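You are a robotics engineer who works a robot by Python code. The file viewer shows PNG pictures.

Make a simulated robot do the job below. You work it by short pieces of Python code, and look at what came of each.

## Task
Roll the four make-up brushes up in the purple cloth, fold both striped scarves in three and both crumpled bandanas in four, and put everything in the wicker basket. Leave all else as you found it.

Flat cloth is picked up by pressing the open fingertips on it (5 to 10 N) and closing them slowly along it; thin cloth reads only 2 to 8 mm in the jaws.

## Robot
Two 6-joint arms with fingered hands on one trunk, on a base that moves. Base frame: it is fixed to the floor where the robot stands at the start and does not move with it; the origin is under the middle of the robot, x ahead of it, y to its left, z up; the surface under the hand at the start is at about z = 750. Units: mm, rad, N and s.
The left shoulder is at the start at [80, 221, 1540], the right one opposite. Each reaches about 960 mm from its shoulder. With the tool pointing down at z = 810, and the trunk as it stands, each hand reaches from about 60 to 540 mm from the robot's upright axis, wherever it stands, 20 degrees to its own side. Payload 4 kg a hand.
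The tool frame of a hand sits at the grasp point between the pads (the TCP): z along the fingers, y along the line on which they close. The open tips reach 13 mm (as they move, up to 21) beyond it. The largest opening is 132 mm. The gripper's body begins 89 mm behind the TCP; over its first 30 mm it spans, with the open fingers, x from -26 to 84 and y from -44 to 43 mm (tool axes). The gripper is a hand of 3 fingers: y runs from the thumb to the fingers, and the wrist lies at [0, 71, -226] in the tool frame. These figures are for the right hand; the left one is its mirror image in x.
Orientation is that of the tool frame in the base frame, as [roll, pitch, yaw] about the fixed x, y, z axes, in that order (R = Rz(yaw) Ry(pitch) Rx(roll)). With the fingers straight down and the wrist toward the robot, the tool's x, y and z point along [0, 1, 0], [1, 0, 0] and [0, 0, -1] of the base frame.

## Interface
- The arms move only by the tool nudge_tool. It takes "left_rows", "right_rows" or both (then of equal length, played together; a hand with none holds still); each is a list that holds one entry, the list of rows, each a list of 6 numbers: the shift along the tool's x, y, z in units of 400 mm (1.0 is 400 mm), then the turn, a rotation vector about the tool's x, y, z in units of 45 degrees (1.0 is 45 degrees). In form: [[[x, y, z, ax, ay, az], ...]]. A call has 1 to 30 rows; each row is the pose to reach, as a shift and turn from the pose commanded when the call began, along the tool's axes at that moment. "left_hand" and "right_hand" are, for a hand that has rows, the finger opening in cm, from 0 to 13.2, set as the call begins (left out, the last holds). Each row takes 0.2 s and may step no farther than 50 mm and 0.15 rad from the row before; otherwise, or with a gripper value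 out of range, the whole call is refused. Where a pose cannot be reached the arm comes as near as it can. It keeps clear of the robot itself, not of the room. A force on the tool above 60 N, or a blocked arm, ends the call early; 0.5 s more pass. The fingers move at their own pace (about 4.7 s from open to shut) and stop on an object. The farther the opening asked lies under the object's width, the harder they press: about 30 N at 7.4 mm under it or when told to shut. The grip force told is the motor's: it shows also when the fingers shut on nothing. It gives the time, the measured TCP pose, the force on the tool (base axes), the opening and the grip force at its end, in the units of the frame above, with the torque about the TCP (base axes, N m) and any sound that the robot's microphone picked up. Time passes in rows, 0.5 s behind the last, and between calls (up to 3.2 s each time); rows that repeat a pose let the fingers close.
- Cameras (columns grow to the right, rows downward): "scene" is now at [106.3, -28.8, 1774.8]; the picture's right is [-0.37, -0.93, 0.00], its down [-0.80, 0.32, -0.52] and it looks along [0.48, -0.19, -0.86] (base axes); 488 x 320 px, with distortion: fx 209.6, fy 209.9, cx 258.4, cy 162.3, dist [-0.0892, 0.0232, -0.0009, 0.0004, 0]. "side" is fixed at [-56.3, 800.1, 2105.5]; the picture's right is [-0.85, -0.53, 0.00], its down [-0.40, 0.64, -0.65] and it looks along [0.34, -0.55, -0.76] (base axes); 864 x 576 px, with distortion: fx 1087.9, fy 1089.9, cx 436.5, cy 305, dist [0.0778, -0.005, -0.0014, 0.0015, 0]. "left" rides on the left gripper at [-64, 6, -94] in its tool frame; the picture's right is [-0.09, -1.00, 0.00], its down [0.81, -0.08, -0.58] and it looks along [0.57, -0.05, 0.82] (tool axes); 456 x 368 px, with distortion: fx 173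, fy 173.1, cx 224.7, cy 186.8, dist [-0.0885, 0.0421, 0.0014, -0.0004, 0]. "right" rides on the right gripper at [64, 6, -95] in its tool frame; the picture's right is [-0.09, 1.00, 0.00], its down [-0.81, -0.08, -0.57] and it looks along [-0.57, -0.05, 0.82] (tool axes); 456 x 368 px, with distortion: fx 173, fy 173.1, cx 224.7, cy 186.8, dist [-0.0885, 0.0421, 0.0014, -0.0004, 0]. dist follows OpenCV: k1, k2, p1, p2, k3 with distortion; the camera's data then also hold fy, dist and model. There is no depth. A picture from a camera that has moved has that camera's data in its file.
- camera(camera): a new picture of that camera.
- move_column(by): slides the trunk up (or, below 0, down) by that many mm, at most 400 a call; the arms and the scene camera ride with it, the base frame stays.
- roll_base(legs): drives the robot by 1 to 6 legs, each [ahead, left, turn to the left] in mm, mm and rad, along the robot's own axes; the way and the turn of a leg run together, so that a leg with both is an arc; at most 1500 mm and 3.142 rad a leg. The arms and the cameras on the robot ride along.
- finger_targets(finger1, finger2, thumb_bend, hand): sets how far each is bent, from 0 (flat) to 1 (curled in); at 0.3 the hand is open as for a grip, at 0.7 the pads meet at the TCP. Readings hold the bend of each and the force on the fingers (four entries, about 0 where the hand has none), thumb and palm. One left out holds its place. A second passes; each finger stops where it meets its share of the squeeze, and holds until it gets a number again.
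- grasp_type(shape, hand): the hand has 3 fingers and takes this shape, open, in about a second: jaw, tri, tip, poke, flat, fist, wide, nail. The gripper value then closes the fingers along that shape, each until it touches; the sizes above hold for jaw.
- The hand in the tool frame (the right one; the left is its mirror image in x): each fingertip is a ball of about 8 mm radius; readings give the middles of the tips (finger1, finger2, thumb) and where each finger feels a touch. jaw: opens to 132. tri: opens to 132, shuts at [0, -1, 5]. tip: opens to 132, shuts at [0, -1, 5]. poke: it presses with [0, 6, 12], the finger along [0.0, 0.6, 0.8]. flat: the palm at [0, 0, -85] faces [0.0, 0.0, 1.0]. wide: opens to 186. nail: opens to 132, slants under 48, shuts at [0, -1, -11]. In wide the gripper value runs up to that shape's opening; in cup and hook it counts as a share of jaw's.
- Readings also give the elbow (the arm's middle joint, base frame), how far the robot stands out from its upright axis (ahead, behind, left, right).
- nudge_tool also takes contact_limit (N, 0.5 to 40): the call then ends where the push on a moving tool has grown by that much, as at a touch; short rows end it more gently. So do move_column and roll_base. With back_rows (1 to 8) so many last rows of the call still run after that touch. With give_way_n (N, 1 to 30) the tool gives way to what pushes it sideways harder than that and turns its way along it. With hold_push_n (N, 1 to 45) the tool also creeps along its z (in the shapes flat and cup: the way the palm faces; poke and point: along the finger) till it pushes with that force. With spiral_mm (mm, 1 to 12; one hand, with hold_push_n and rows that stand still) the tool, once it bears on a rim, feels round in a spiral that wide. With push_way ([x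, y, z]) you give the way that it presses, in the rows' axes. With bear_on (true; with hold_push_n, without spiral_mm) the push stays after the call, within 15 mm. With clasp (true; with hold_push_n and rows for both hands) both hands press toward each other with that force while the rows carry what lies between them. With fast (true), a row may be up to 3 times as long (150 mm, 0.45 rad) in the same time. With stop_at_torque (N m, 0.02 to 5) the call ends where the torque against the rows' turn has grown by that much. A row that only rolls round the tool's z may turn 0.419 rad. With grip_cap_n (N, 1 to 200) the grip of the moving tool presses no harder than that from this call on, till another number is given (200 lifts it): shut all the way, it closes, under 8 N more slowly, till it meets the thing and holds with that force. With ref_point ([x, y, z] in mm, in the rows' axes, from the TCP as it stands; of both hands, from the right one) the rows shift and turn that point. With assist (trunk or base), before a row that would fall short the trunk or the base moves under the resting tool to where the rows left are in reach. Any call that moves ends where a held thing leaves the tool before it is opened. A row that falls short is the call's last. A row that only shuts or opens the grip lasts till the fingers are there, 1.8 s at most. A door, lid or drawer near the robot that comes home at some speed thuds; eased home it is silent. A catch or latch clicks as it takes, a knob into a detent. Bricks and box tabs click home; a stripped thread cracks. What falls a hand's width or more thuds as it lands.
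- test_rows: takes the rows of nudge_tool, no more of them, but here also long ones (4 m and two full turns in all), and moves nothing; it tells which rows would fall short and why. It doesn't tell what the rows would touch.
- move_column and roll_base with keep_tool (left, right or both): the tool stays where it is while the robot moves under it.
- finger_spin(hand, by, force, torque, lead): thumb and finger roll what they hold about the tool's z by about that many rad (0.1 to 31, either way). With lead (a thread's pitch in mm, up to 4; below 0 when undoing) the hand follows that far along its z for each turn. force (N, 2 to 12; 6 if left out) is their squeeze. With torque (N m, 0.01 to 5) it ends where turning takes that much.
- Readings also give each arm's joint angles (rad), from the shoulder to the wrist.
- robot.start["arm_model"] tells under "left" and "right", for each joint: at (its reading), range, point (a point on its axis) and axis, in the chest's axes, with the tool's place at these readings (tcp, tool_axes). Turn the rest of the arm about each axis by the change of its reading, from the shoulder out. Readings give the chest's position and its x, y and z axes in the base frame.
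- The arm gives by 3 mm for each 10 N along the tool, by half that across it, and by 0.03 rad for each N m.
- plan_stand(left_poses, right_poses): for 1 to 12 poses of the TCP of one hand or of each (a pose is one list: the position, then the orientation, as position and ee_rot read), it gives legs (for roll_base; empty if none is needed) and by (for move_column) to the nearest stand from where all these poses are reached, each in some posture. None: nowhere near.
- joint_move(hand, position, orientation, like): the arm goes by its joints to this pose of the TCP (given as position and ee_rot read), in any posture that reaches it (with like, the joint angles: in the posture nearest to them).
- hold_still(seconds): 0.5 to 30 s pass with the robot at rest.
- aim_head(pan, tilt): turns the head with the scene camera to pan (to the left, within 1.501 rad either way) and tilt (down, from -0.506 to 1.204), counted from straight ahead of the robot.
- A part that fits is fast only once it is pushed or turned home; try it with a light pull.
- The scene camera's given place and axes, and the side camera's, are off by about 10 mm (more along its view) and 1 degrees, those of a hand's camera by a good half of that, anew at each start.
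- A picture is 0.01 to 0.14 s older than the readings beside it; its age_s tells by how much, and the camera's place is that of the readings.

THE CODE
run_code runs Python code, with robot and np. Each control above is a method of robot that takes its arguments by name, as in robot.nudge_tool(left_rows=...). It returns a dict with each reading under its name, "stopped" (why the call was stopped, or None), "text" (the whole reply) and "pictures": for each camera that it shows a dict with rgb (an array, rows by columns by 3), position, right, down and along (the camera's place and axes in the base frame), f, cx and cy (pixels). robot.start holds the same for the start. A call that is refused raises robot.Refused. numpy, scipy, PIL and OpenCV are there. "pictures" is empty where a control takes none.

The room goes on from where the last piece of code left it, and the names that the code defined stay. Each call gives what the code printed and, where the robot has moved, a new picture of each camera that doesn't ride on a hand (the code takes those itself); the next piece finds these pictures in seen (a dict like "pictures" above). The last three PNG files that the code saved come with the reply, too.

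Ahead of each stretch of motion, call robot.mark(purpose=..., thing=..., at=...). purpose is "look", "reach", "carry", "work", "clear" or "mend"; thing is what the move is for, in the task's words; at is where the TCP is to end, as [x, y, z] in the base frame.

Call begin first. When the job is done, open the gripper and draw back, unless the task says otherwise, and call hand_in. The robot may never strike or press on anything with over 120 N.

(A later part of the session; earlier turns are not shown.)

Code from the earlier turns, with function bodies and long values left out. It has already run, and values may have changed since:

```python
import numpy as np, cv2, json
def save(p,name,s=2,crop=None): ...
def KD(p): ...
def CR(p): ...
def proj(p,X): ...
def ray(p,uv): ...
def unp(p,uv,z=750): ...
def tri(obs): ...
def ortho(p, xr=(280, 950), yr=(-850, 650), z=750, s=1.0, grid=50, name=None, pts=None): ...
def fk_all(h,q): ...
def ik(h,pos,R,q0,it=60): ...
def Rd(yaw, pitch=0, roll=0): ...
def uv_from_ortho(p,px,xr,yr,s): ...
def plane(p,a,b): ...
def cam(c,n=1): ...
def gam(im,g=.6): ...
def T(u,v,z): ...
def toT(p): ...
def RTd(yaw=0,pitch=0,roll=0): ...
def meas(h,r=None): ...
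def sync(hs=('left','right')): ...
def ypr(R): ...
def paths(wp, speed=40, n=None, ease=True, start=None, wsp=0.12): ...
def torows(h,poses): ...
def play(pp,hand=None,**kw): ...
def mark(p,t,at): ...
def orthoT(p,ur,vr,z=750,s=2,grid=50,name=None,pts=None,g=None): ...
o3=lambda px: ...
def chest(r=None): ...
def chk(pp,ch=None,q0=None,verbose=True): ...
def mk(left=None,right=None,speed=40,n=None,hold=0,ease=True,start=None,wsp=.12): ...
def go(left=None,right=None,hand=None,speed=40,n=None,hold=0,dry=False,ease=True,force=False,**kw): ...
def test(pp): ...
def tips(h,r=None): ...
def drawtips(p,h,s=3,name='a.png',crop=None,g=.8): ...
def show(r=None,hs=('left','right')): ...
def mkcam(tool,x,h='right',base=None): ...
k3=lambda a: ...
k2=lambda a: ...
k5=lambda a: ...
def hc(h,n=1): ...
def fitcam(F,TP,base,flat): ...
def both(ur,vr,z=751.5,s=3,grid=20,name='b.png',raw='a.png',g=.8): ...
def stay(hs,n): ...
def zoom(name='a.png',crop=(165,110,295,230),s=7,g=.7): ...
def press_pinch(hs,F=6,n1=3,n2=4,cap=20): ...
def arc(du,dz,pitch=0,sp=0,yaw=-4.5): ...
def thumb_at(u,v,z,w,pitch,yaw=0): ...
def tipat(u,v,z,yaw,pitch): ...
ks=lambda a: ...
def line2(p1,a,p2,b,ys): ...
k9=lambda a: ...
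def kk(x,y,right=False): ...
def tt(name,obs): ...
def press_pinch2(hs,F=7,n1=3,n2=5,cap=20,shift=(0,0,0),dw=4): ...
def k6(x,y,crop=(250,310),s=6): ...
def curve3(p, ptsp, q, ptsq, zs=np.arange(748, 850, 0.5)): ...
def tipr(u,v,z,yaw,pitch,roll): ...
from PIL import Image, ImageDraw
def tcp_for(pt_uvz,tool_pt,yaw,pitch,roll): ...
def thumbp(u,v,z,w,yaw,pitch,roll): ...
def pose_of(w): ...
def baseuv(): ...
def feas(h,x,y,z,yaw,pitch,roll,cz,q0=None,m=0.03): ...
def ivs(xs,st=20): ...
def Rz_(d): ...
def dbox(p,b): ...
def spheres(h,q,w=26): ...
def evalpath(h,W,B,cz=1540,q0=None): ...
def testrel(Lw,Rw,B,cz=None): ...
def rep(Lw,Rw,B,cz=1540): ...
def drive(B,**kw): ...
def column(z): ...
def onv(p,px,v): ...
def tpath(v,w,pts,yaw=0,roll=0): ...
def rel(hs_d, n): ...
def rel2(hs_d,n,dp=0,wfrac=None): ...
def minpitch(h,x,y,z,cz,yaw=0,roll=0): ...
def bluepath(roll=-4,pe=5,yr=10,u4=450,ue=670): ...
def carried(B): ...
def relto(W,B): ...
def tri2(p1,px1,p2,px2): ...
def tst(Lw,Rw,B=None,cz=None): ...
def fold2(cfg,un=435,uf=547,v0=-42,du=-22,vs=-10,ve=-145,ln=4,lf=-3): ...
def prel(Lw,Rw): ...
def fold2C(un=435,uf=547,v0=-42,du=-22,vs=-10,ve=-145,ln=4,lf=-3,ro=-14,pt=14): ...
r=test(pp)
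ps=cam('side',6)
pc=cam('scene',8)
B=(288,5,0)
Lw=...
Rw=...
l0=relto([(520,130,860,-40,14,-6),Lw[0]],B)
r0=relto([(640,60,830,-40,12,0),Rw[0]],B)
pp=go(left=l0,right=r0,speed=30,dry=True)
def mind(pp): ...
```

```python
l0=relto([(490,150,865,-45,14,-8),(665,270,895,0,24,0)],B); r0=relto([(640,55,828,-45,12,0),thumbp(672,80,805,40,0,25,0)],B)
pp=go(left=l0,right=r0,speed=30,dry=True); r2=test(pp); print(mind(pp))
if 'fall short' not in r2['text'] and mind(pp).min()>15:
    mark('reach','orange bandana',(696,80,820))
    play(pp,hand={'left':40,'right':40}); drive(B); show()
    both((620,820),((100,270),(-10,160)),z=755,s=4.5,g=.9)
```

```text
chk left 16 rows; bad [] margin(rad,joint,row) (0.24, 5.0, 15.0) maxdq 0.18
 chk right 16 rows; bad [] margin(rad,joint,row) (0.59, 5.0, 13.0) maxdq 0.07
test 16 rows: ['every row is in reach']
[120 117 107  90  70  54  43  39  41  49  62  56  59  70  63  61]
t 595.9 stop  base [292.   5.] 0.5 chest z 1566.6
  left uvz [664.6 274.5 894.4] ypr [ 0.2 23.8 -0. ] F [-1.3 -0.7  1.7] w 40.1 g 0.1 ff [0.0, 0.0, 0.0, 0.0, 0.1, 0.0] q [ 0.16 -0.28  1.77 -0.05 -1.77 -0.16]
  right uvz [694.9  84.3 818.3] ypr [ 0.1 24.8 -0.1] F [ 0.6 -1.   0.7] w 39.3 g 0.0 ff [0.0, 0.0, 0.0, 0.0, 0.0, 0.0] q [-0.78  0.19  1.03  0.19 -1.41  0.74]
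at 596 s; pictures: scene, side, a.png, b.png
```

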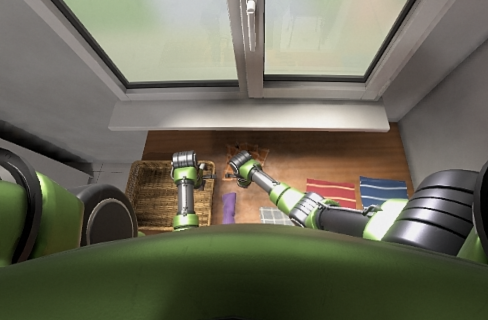

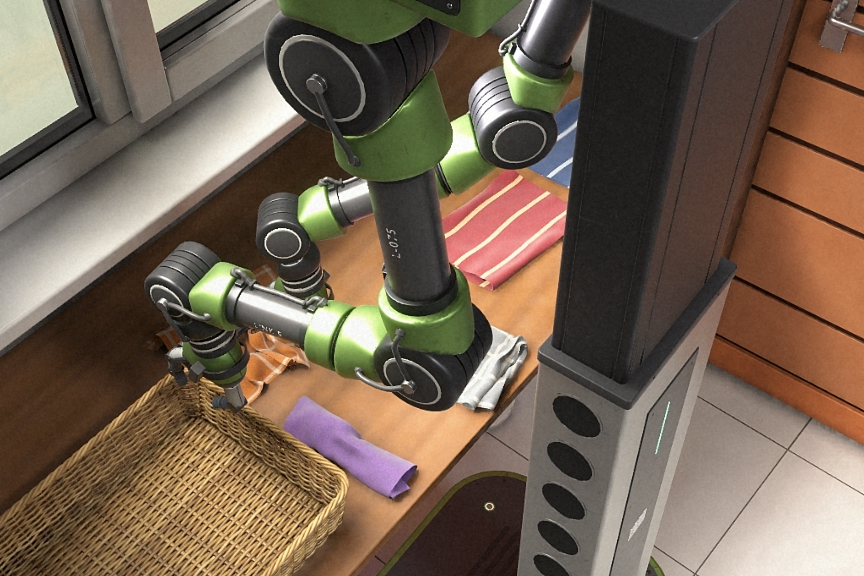

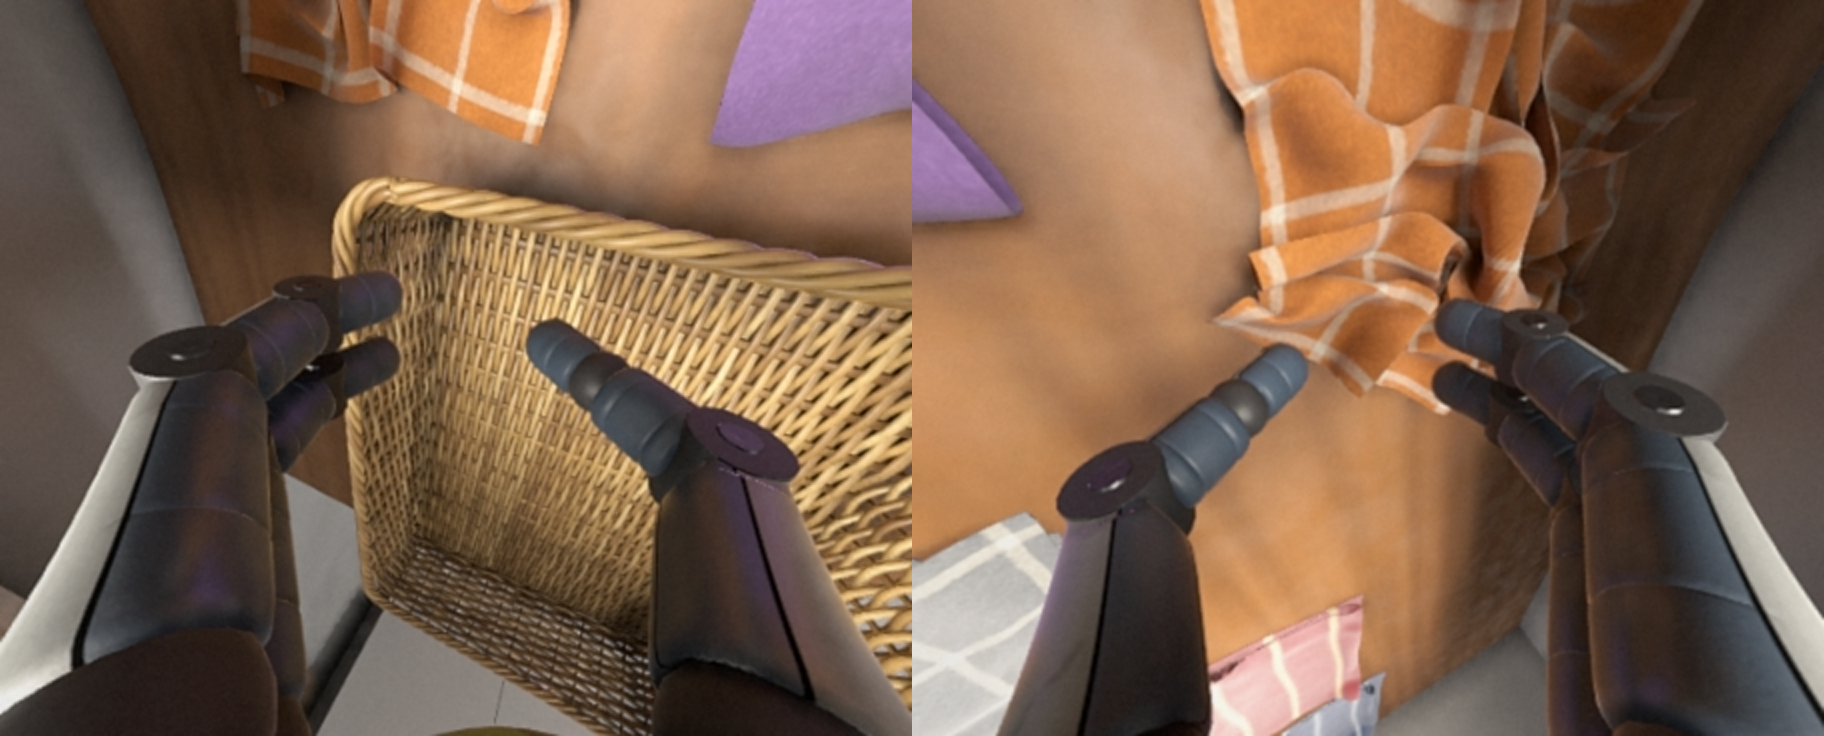

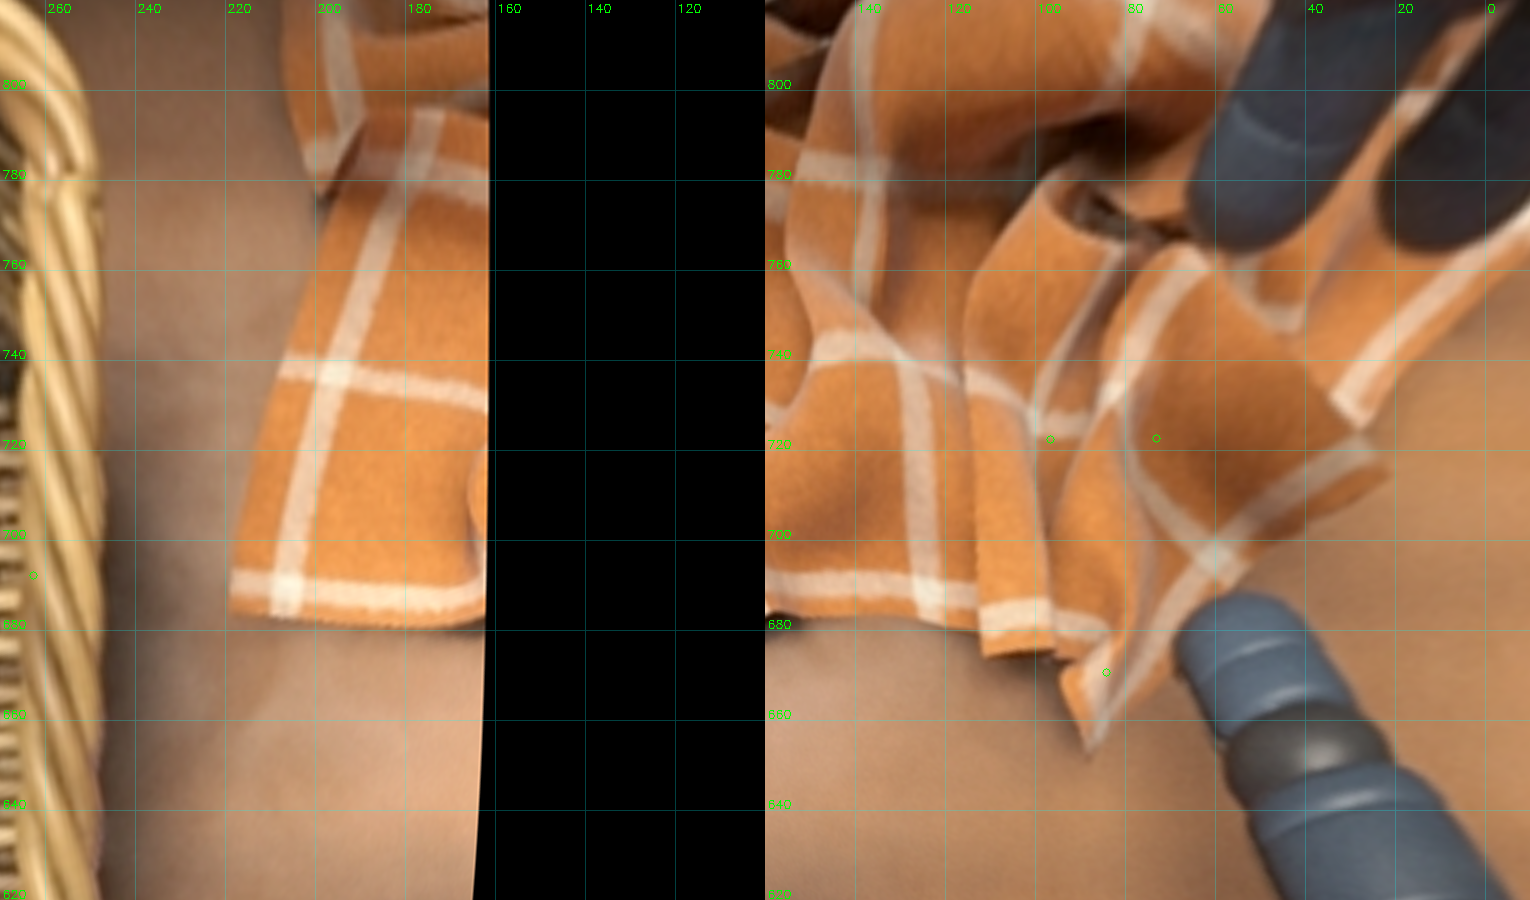

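```python
show()
print(baseuv())
p=cam('side','side.png') if False else None
```

```text
t 595.9 stop  base [292.   5.] 0.5 chest z 1566.6
  left uvz [664.6 274.5 894.4] ypr [ 0.2 23.8 -0. ] F [-1.3 -0.7  1.7] w 40.1 g 0.1 ff [0.0, 0.0, 0.0, 0.0, 0.1, 0.0] q [ 0.16 -0.28  1.77 -0.05 -1.77 -0.16]
  right uvz [694.9  84.3 818.3] ypr [ 0.1 24.8 -0.1] F [ 0.6 -1.   0.7] w 39.3 g 0.0 ff [0.0, 0.0, 0.0, 0.0, 0.0, 0.0] q [-0.78  0.19  1.03  0.19 -1.41  0.74]
(array([291.5432795 ,   5.37086383]), np.float64(0.49797140284875585))
at 596 s; pictures: none, as the robot has not moved
```

```python
sc=robot.camera(camera='scene')['pictures']['scene']; sd=robot.camera(camera='side')['pictures']['side']
Image.fromarray(np.hstack([orthoT(sc,(350,950),(-300,400),752,1.4,50,g=1.0),orthoT(sd,(350,950),(-300,400),752,1.4,50,g=1.0)])).save('c.png')
both((600,920),((-60,280),(-60,280)),752,2.6,g=1.2)
```

```text
at 596 s; pictures: c.png, a.png, b.png
```

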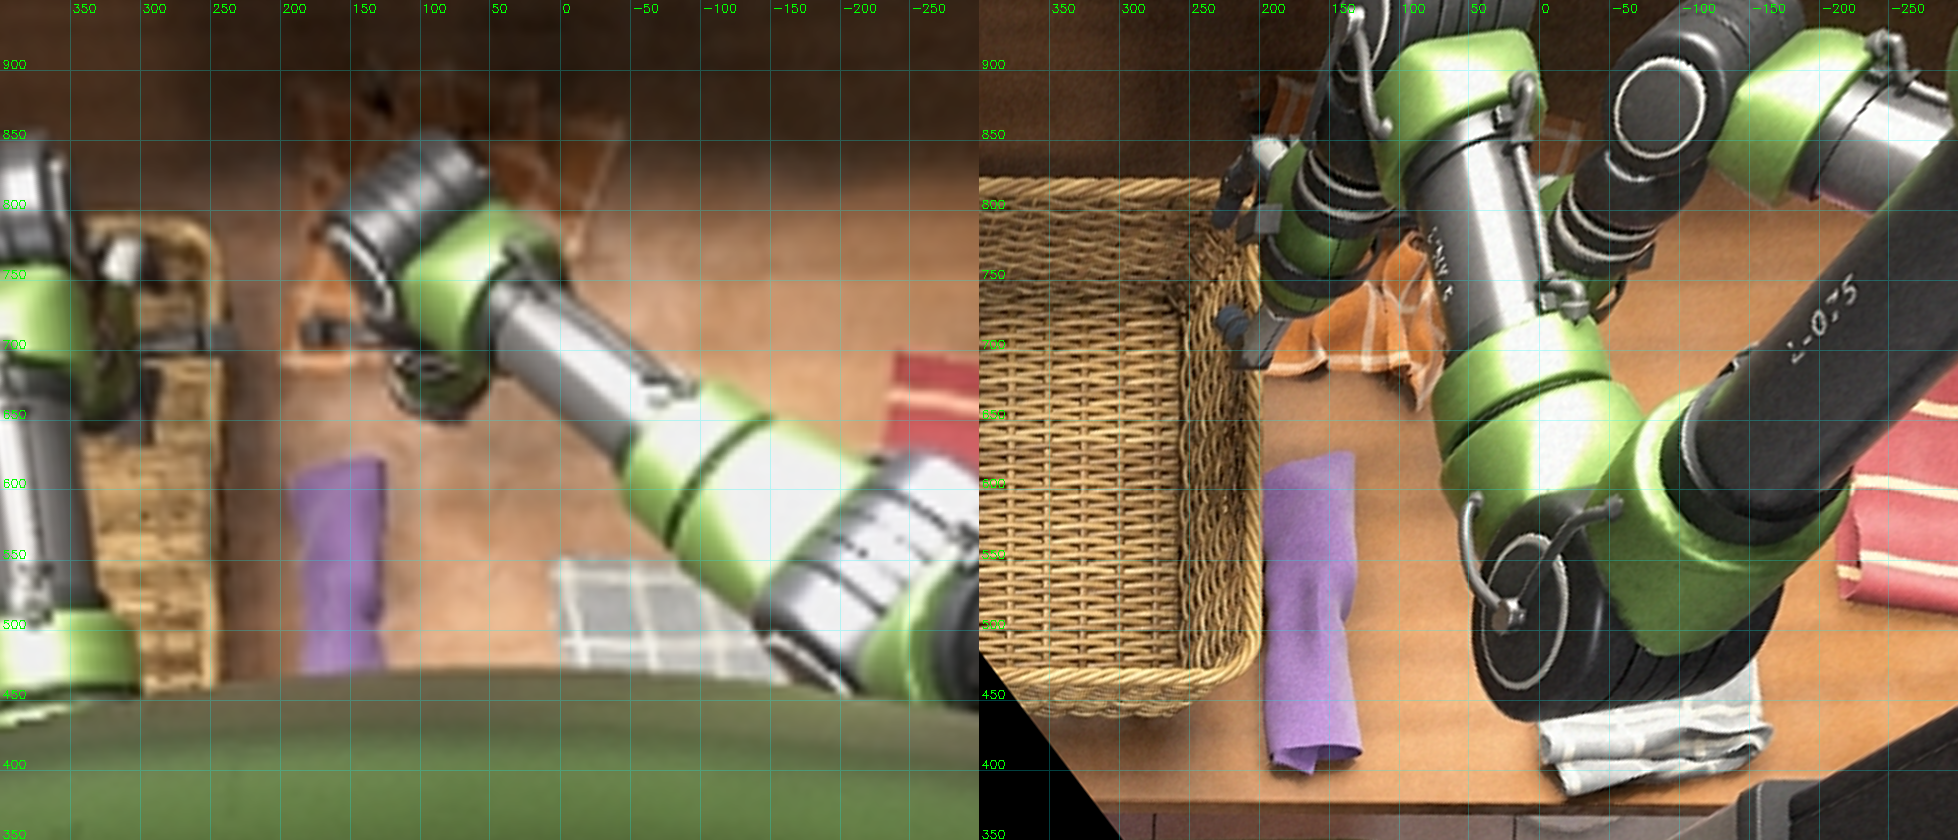

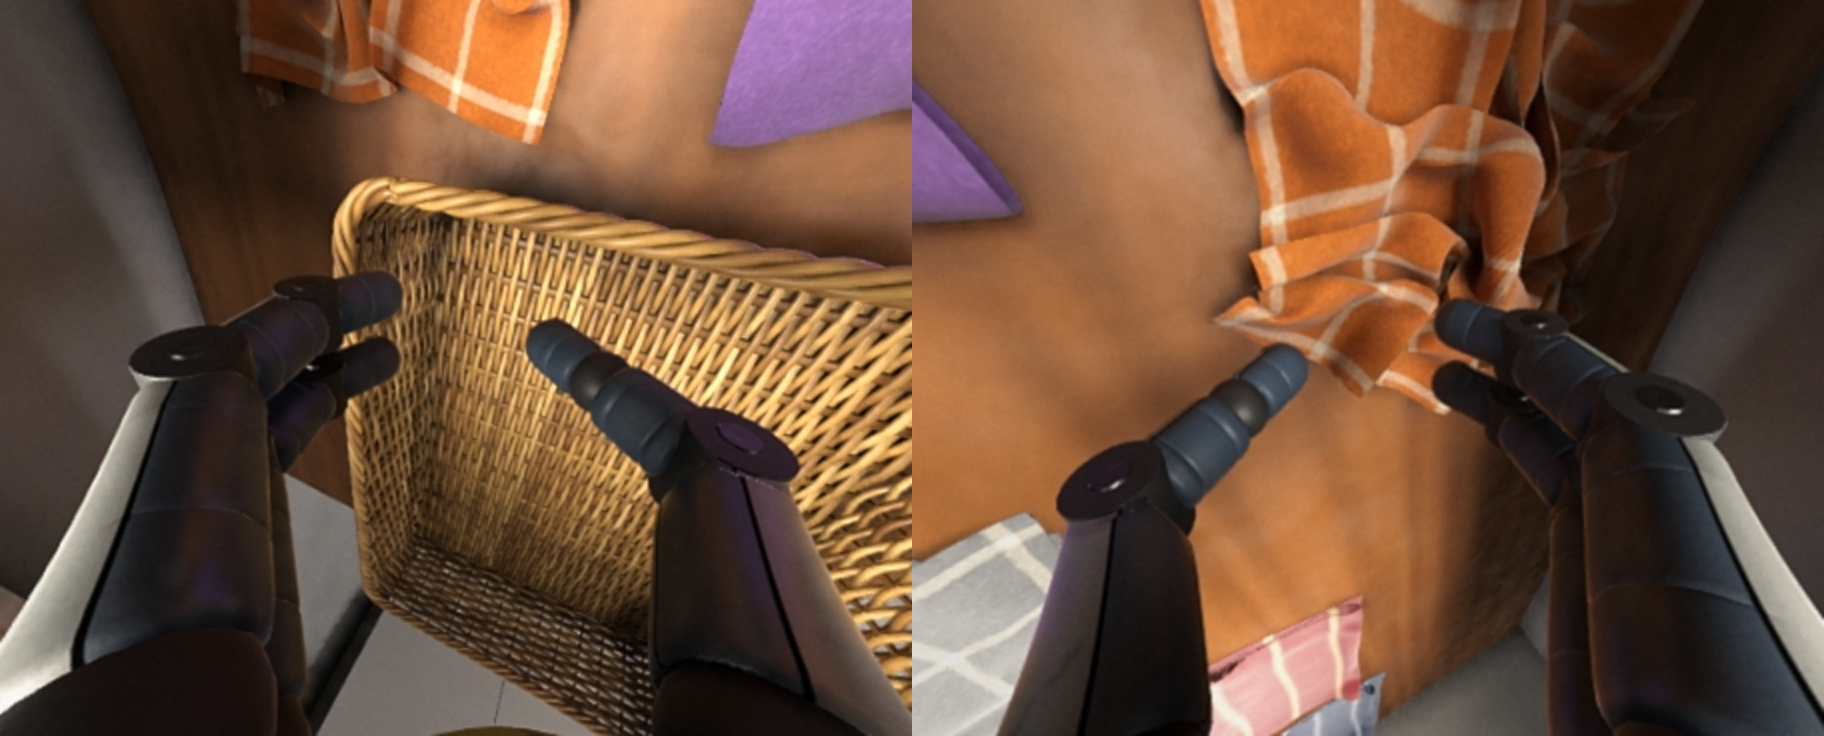

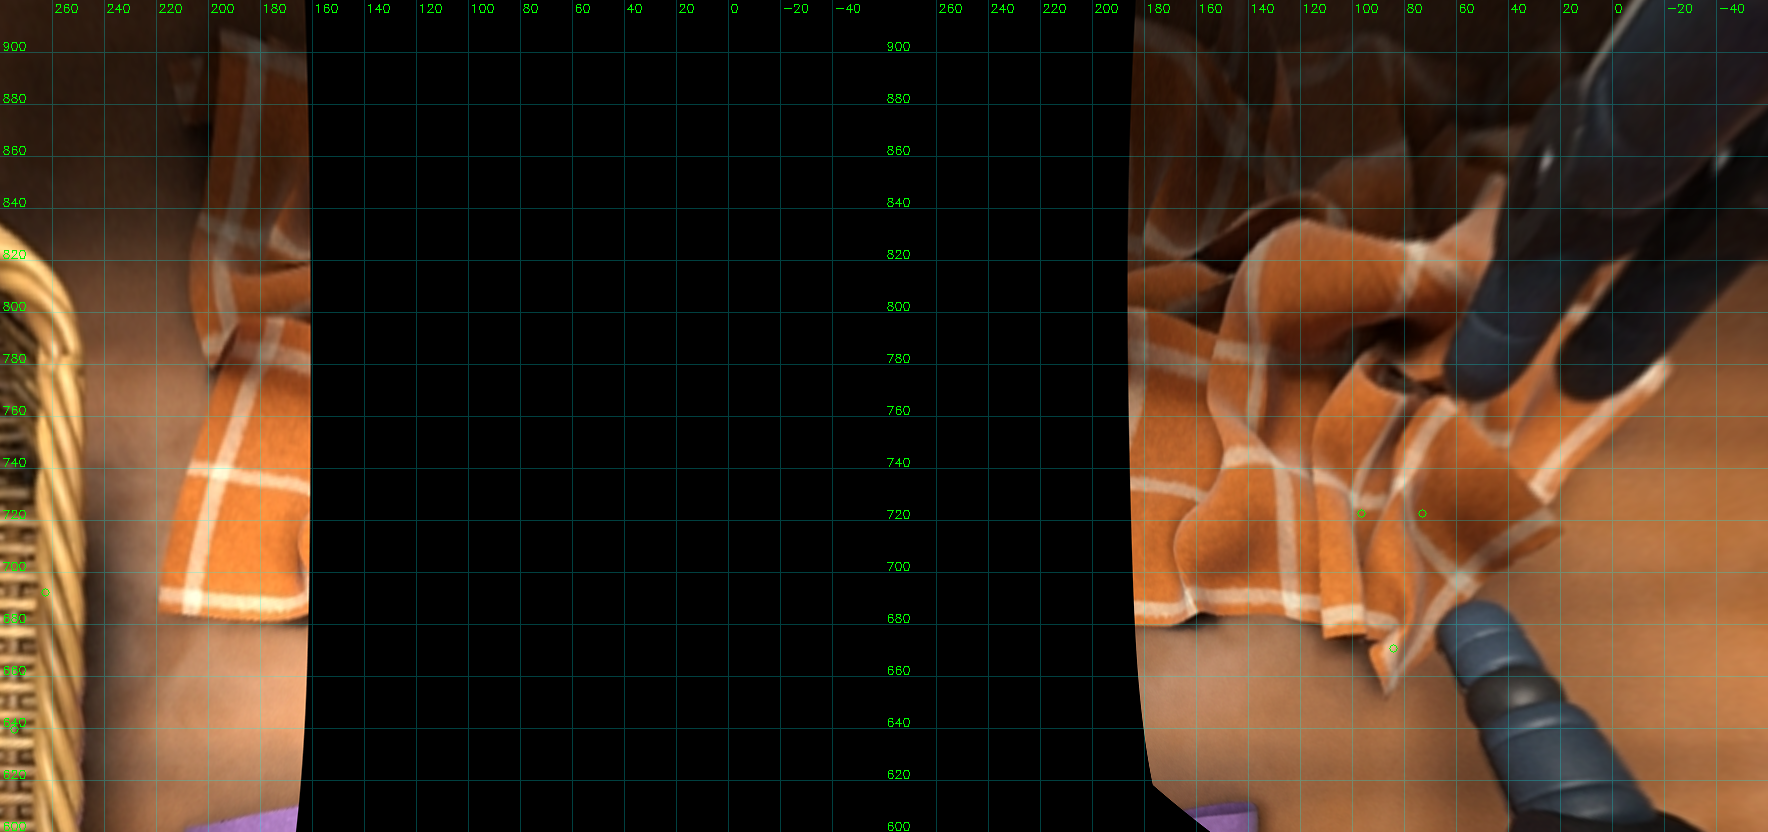

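```python
W=thumbp(673,78,762,40,0,25,0)
mark('reach','orange bandana',W[:3])
go(right=[W],speed=20)
play(stay(['right'],4),hold_push_n=4)
show(hs=['right']); print(np.round(toT(tips('right')),1))
r=hc('right'); save(gam(r['rgb'],1.1),'a.png',3)
orthoT(r,(620,820),(-20,180),752,4,20,name='b.png',pts=toT(tips('right')),g=1.1)
```

```text
t 598.4 stop  base [292.   5.] 0.4 chest z 1566.7
  right uvz [697.7  76.1 777.1] ypr [ 0.1 24.8  0. ] F [0.2 0.  2.1] w 39.3 g 0.1 ff [0.0, 0.0, 0.0, 0.0, 0.0, 0.0] q [-0.77  0.27  0.78  0.19 -1.24  0.7 ]
  extra {'left_mean force': [-1.28, -0.31, 1.56], 'right_mean force': [0.08, 0.34, 1.71]}
[[725.2  88.3 784.5]
 [725.5  64.7 784.3]
 [673.3  76.  761.1]]
at 598 s; pictures: scene, side, a.png, b.png
```

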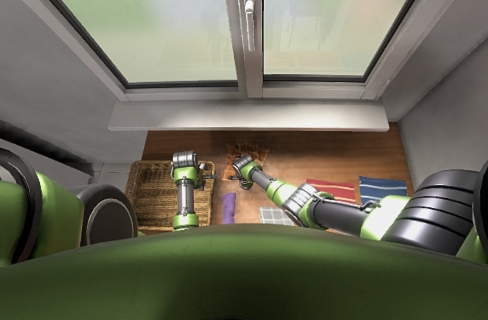

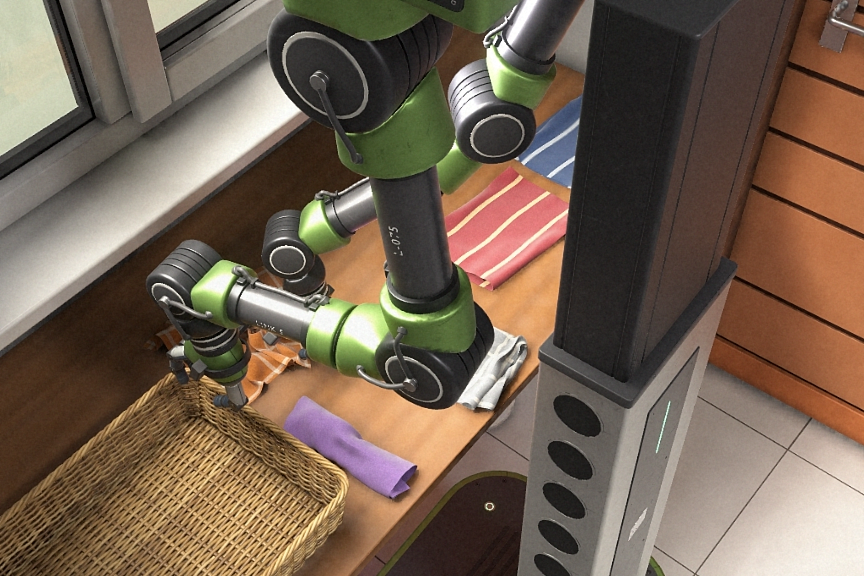

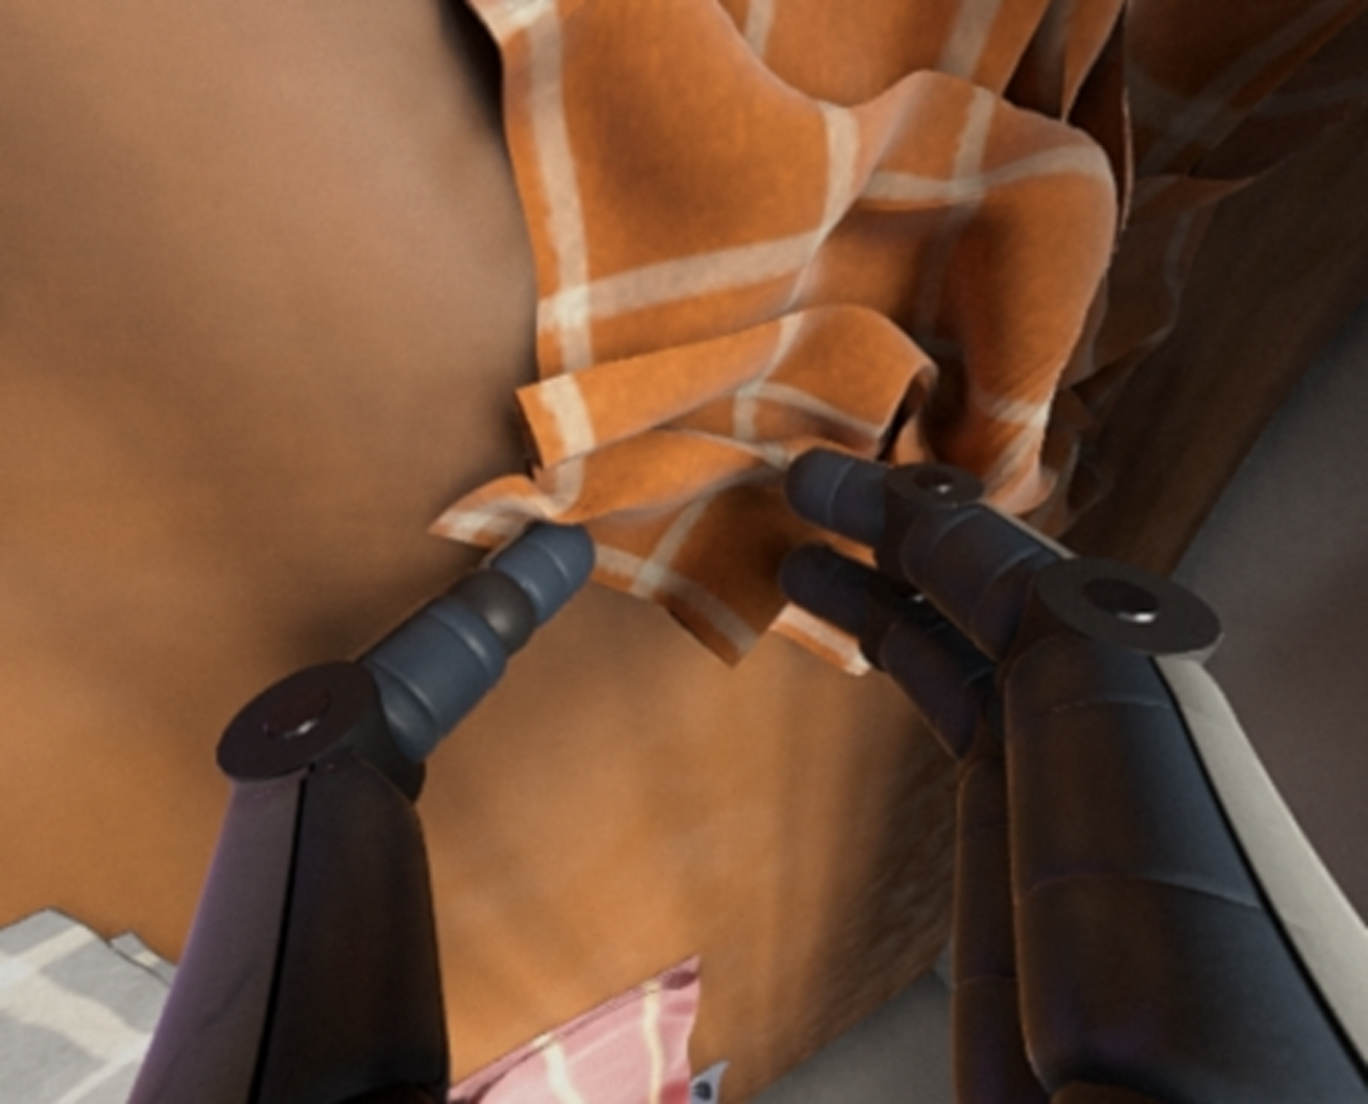

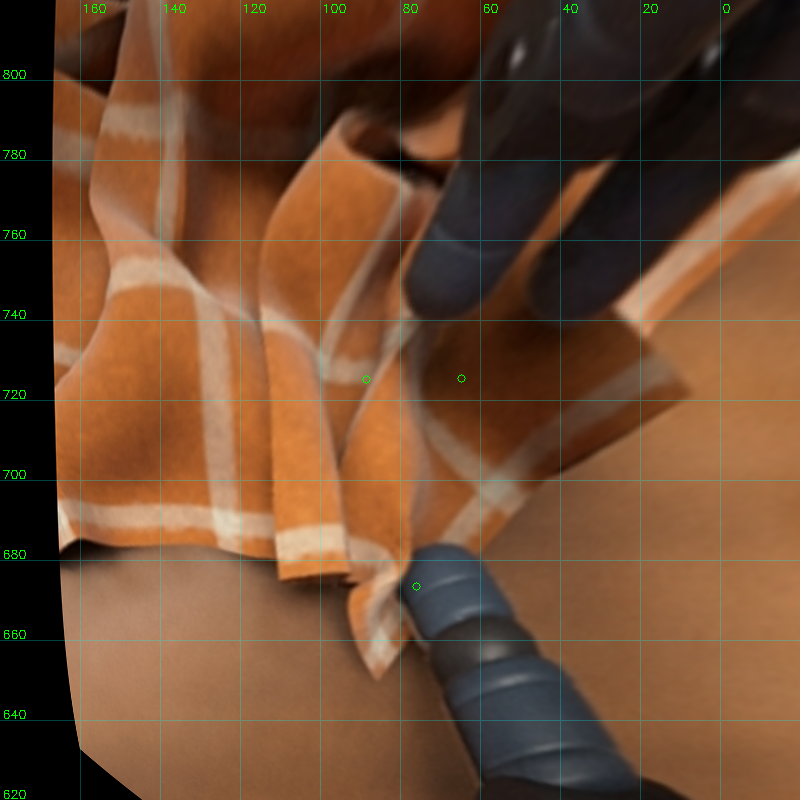

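```python
zc=toT(tips('right'))[2][2]
Rw=[thumbp(666,50,zc-.8,40,0,25,0),thumbp(656,15,zc-.8,40,0,25,0),thumbp(650,-5,zc-.8,40,0,25,0)]
Lw=[thumbp(660,245,875,40,0,23,0),thumbp(682,208,850,40,0,21,0),thumbp(694,200,795,40,0,20,0)]
pp=go(left=Lw,right=Rw,n=10,dry=True)
print(mind(pp))
for (p,R),(q,R2) in zip(pp['left'],pp['right']): print(np.round(toT(p)),np.round(toT(q),1))
test(pp);
```

```text
 chk left 10 rows; bad [] margin(rad,joint,row) (0.22, 5.0, 2.0) maxdq 0.08
 chk right 10 rows; bad [] margin(rad,joint,row) (0.68, 5.0, 9.0) maxdq 0.05
[93 91 88 86 81 76 71 66 62 60]
[669. 269. 894.] [696.2  71.1 776.9]
[677. 256. 893.] [693.   60.3 776.5]
[686. 243. 890.] [689.5  48.3 776.3]
[694. 228. 883.] [685.8  35.5 776.3]
[702. 215. 874.] [682.4  23.3 776.3]
[708. 207. 863.] [679.6  13.9 776.3]
[712. 204. 849.] [677.5   6.5 776.3]
[716. 201. 833.] [6.756e+02 3.000e-01 7.763e+02]
[719. 200. 817.] [674.4  -3.7 776.3]
[719. 200. 809.] [674.   -5.  776.3]
test 10 rows: ['every row is in reach']
at 598 s; pictures: scene, side
```

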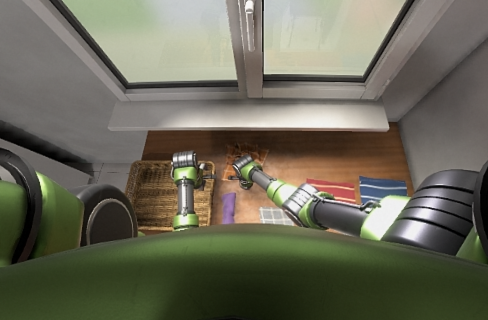

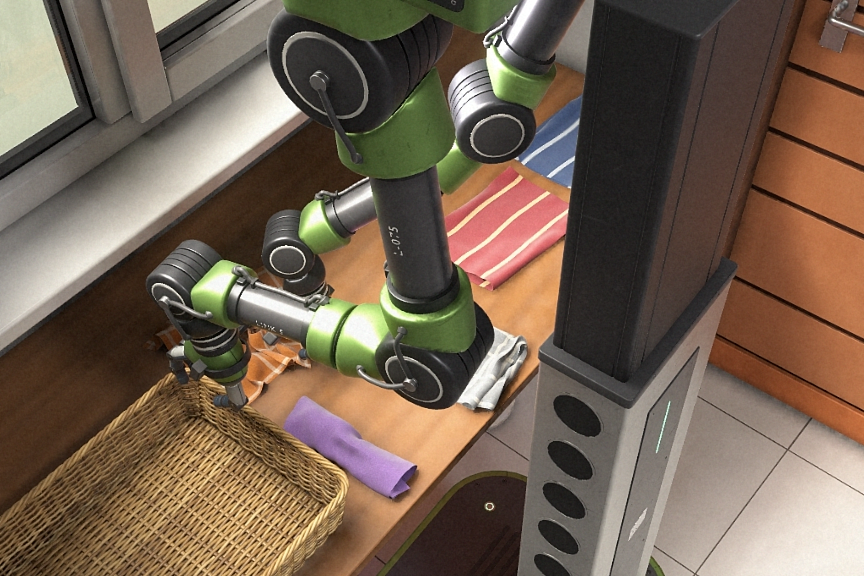

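```python
mark('work','orange bandana',Rw[-1][:3])
play(pp)
show(); print(np.round(toT(tips('right')),1),np.round(toT(tips('left')),1))
both((600,860),((20,280),(-80,180)),752,3.2,g=1.1)
```

```text
t 601.5 stop  base [292.   5.] 0.4 chest z 1566.7
  left uvz [718.6 198.5 809.9] ypr [ 0.1 20.   0.1] F [-0.4 -1.   2. ] w 40.1 g 0.1 ff [0.0, 0.0, 0.1, 0.1, 0.1, 0.0] q [-0.09 -0.03  1.28  0.03 -1.6   0.08]
  right uvz [673.8  -5.2 776.8] ypr [ 0.1 25.1  0. ] F [1.  0.5 3.7] w 39.5 g 0.0 ff [0.1, 0.0, 0.0, 0.1, 0.1, 0.0] q [-0.65  0.03  1.09  0.16 -1.34  0.6 ]
[[701.3   7.1 784.4]
 [701.6 -16.5 784.2]
 [649.5  -5.3 760.6]] [[746.6 186.4 815.2]
 [746.5 210.5 814.5]
 [692.3 198.7 796.5]]
at 602 s; pictures: scene, side, a.png, b.png
```

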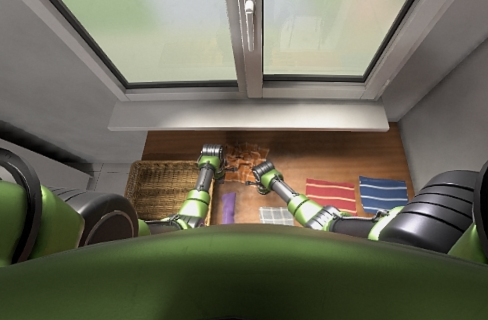

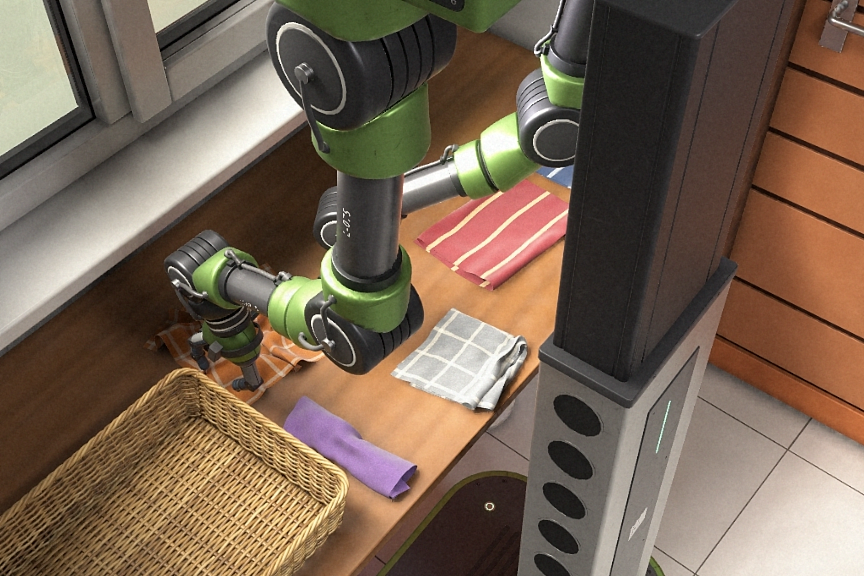

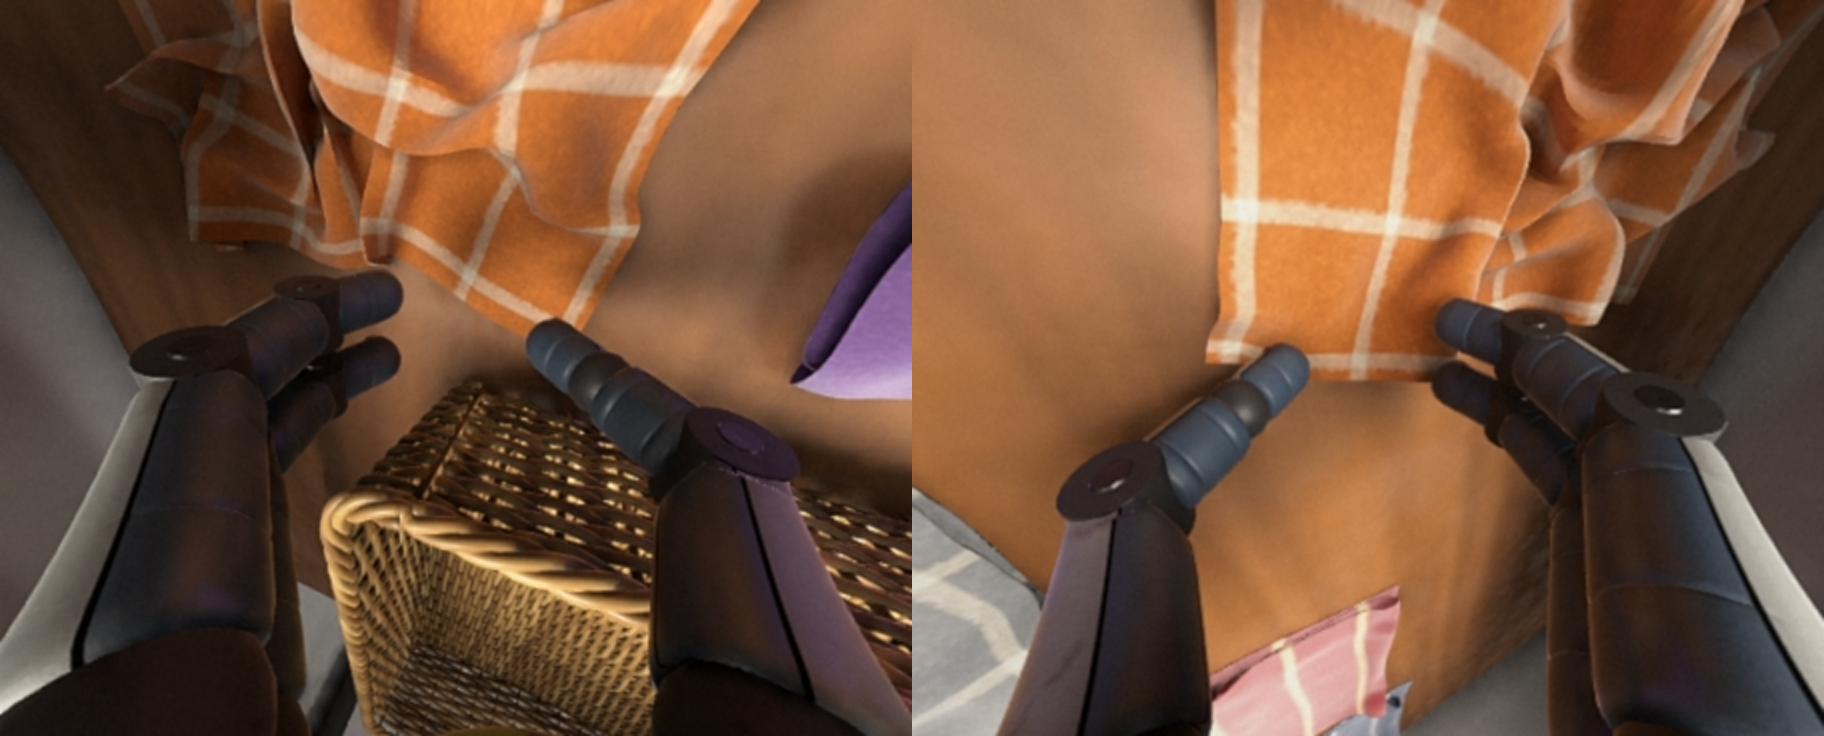

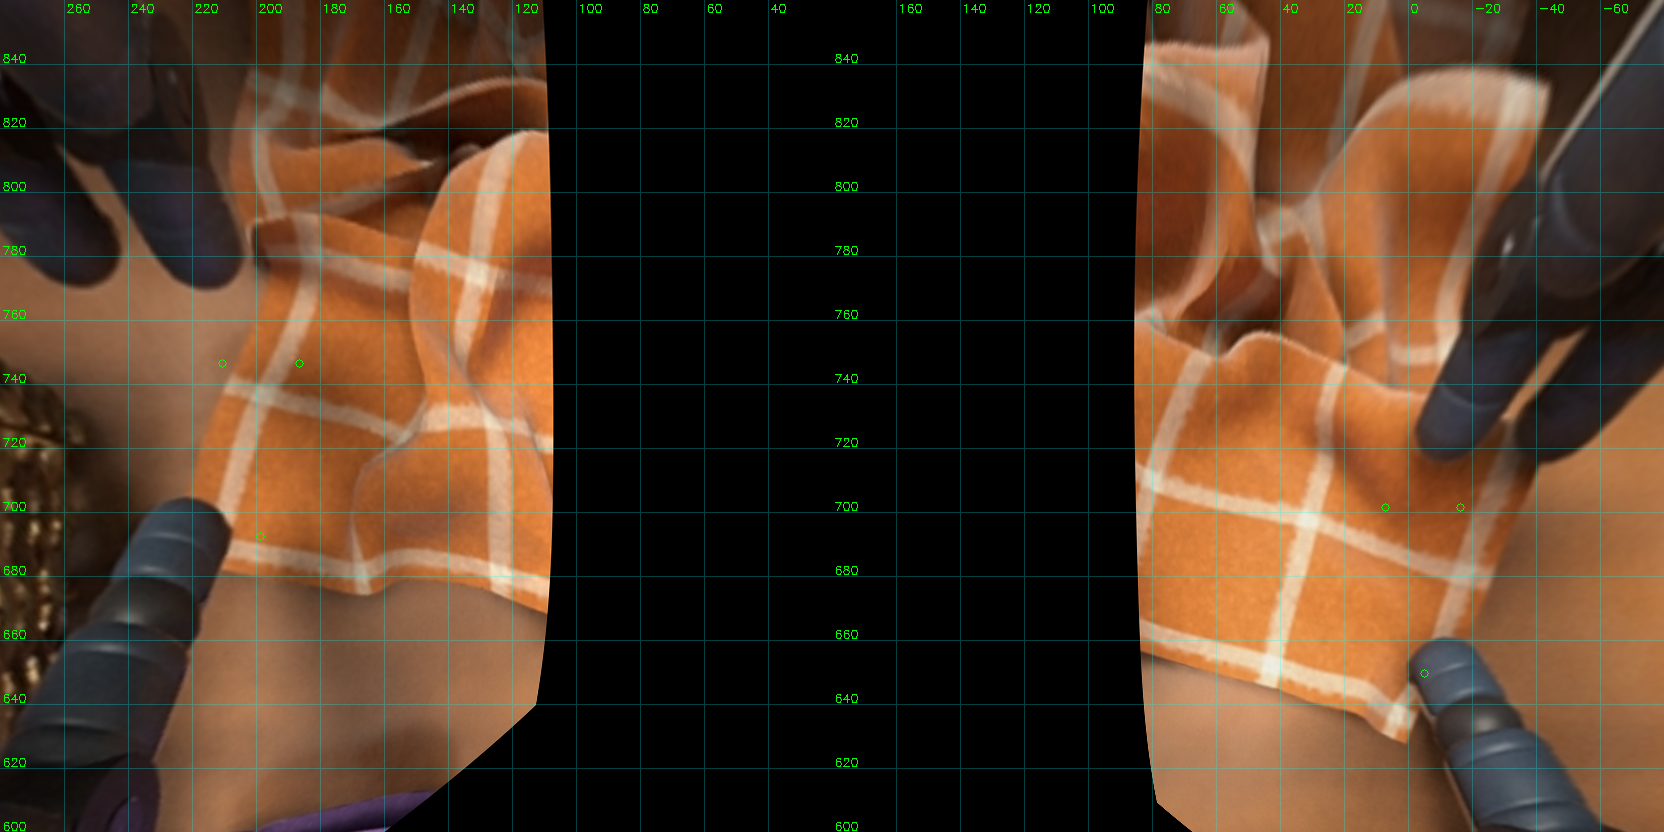

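```python
sc=cam('scene',6); sd=cam('side',6)
Image.fromarray(np.hstack([orthoT(sc,(580,950),(-100,280),752,2.4,50,g=.7),orthoT(sd,(580,950),(-100,280),752,2.4,50,g=.7)])).save('c.png')
l=hc('left',4); r=hc('right',4)
Image.fromarray(np.hstack([orthoT(l,(600,950),(60,260),752,3,20,g=.6),orthoT(r,(600,950),(-70,130),752,3,20,g=.6)])).save('b.png')
```

```text
at 602 s; pictures: c.png, b.png
```

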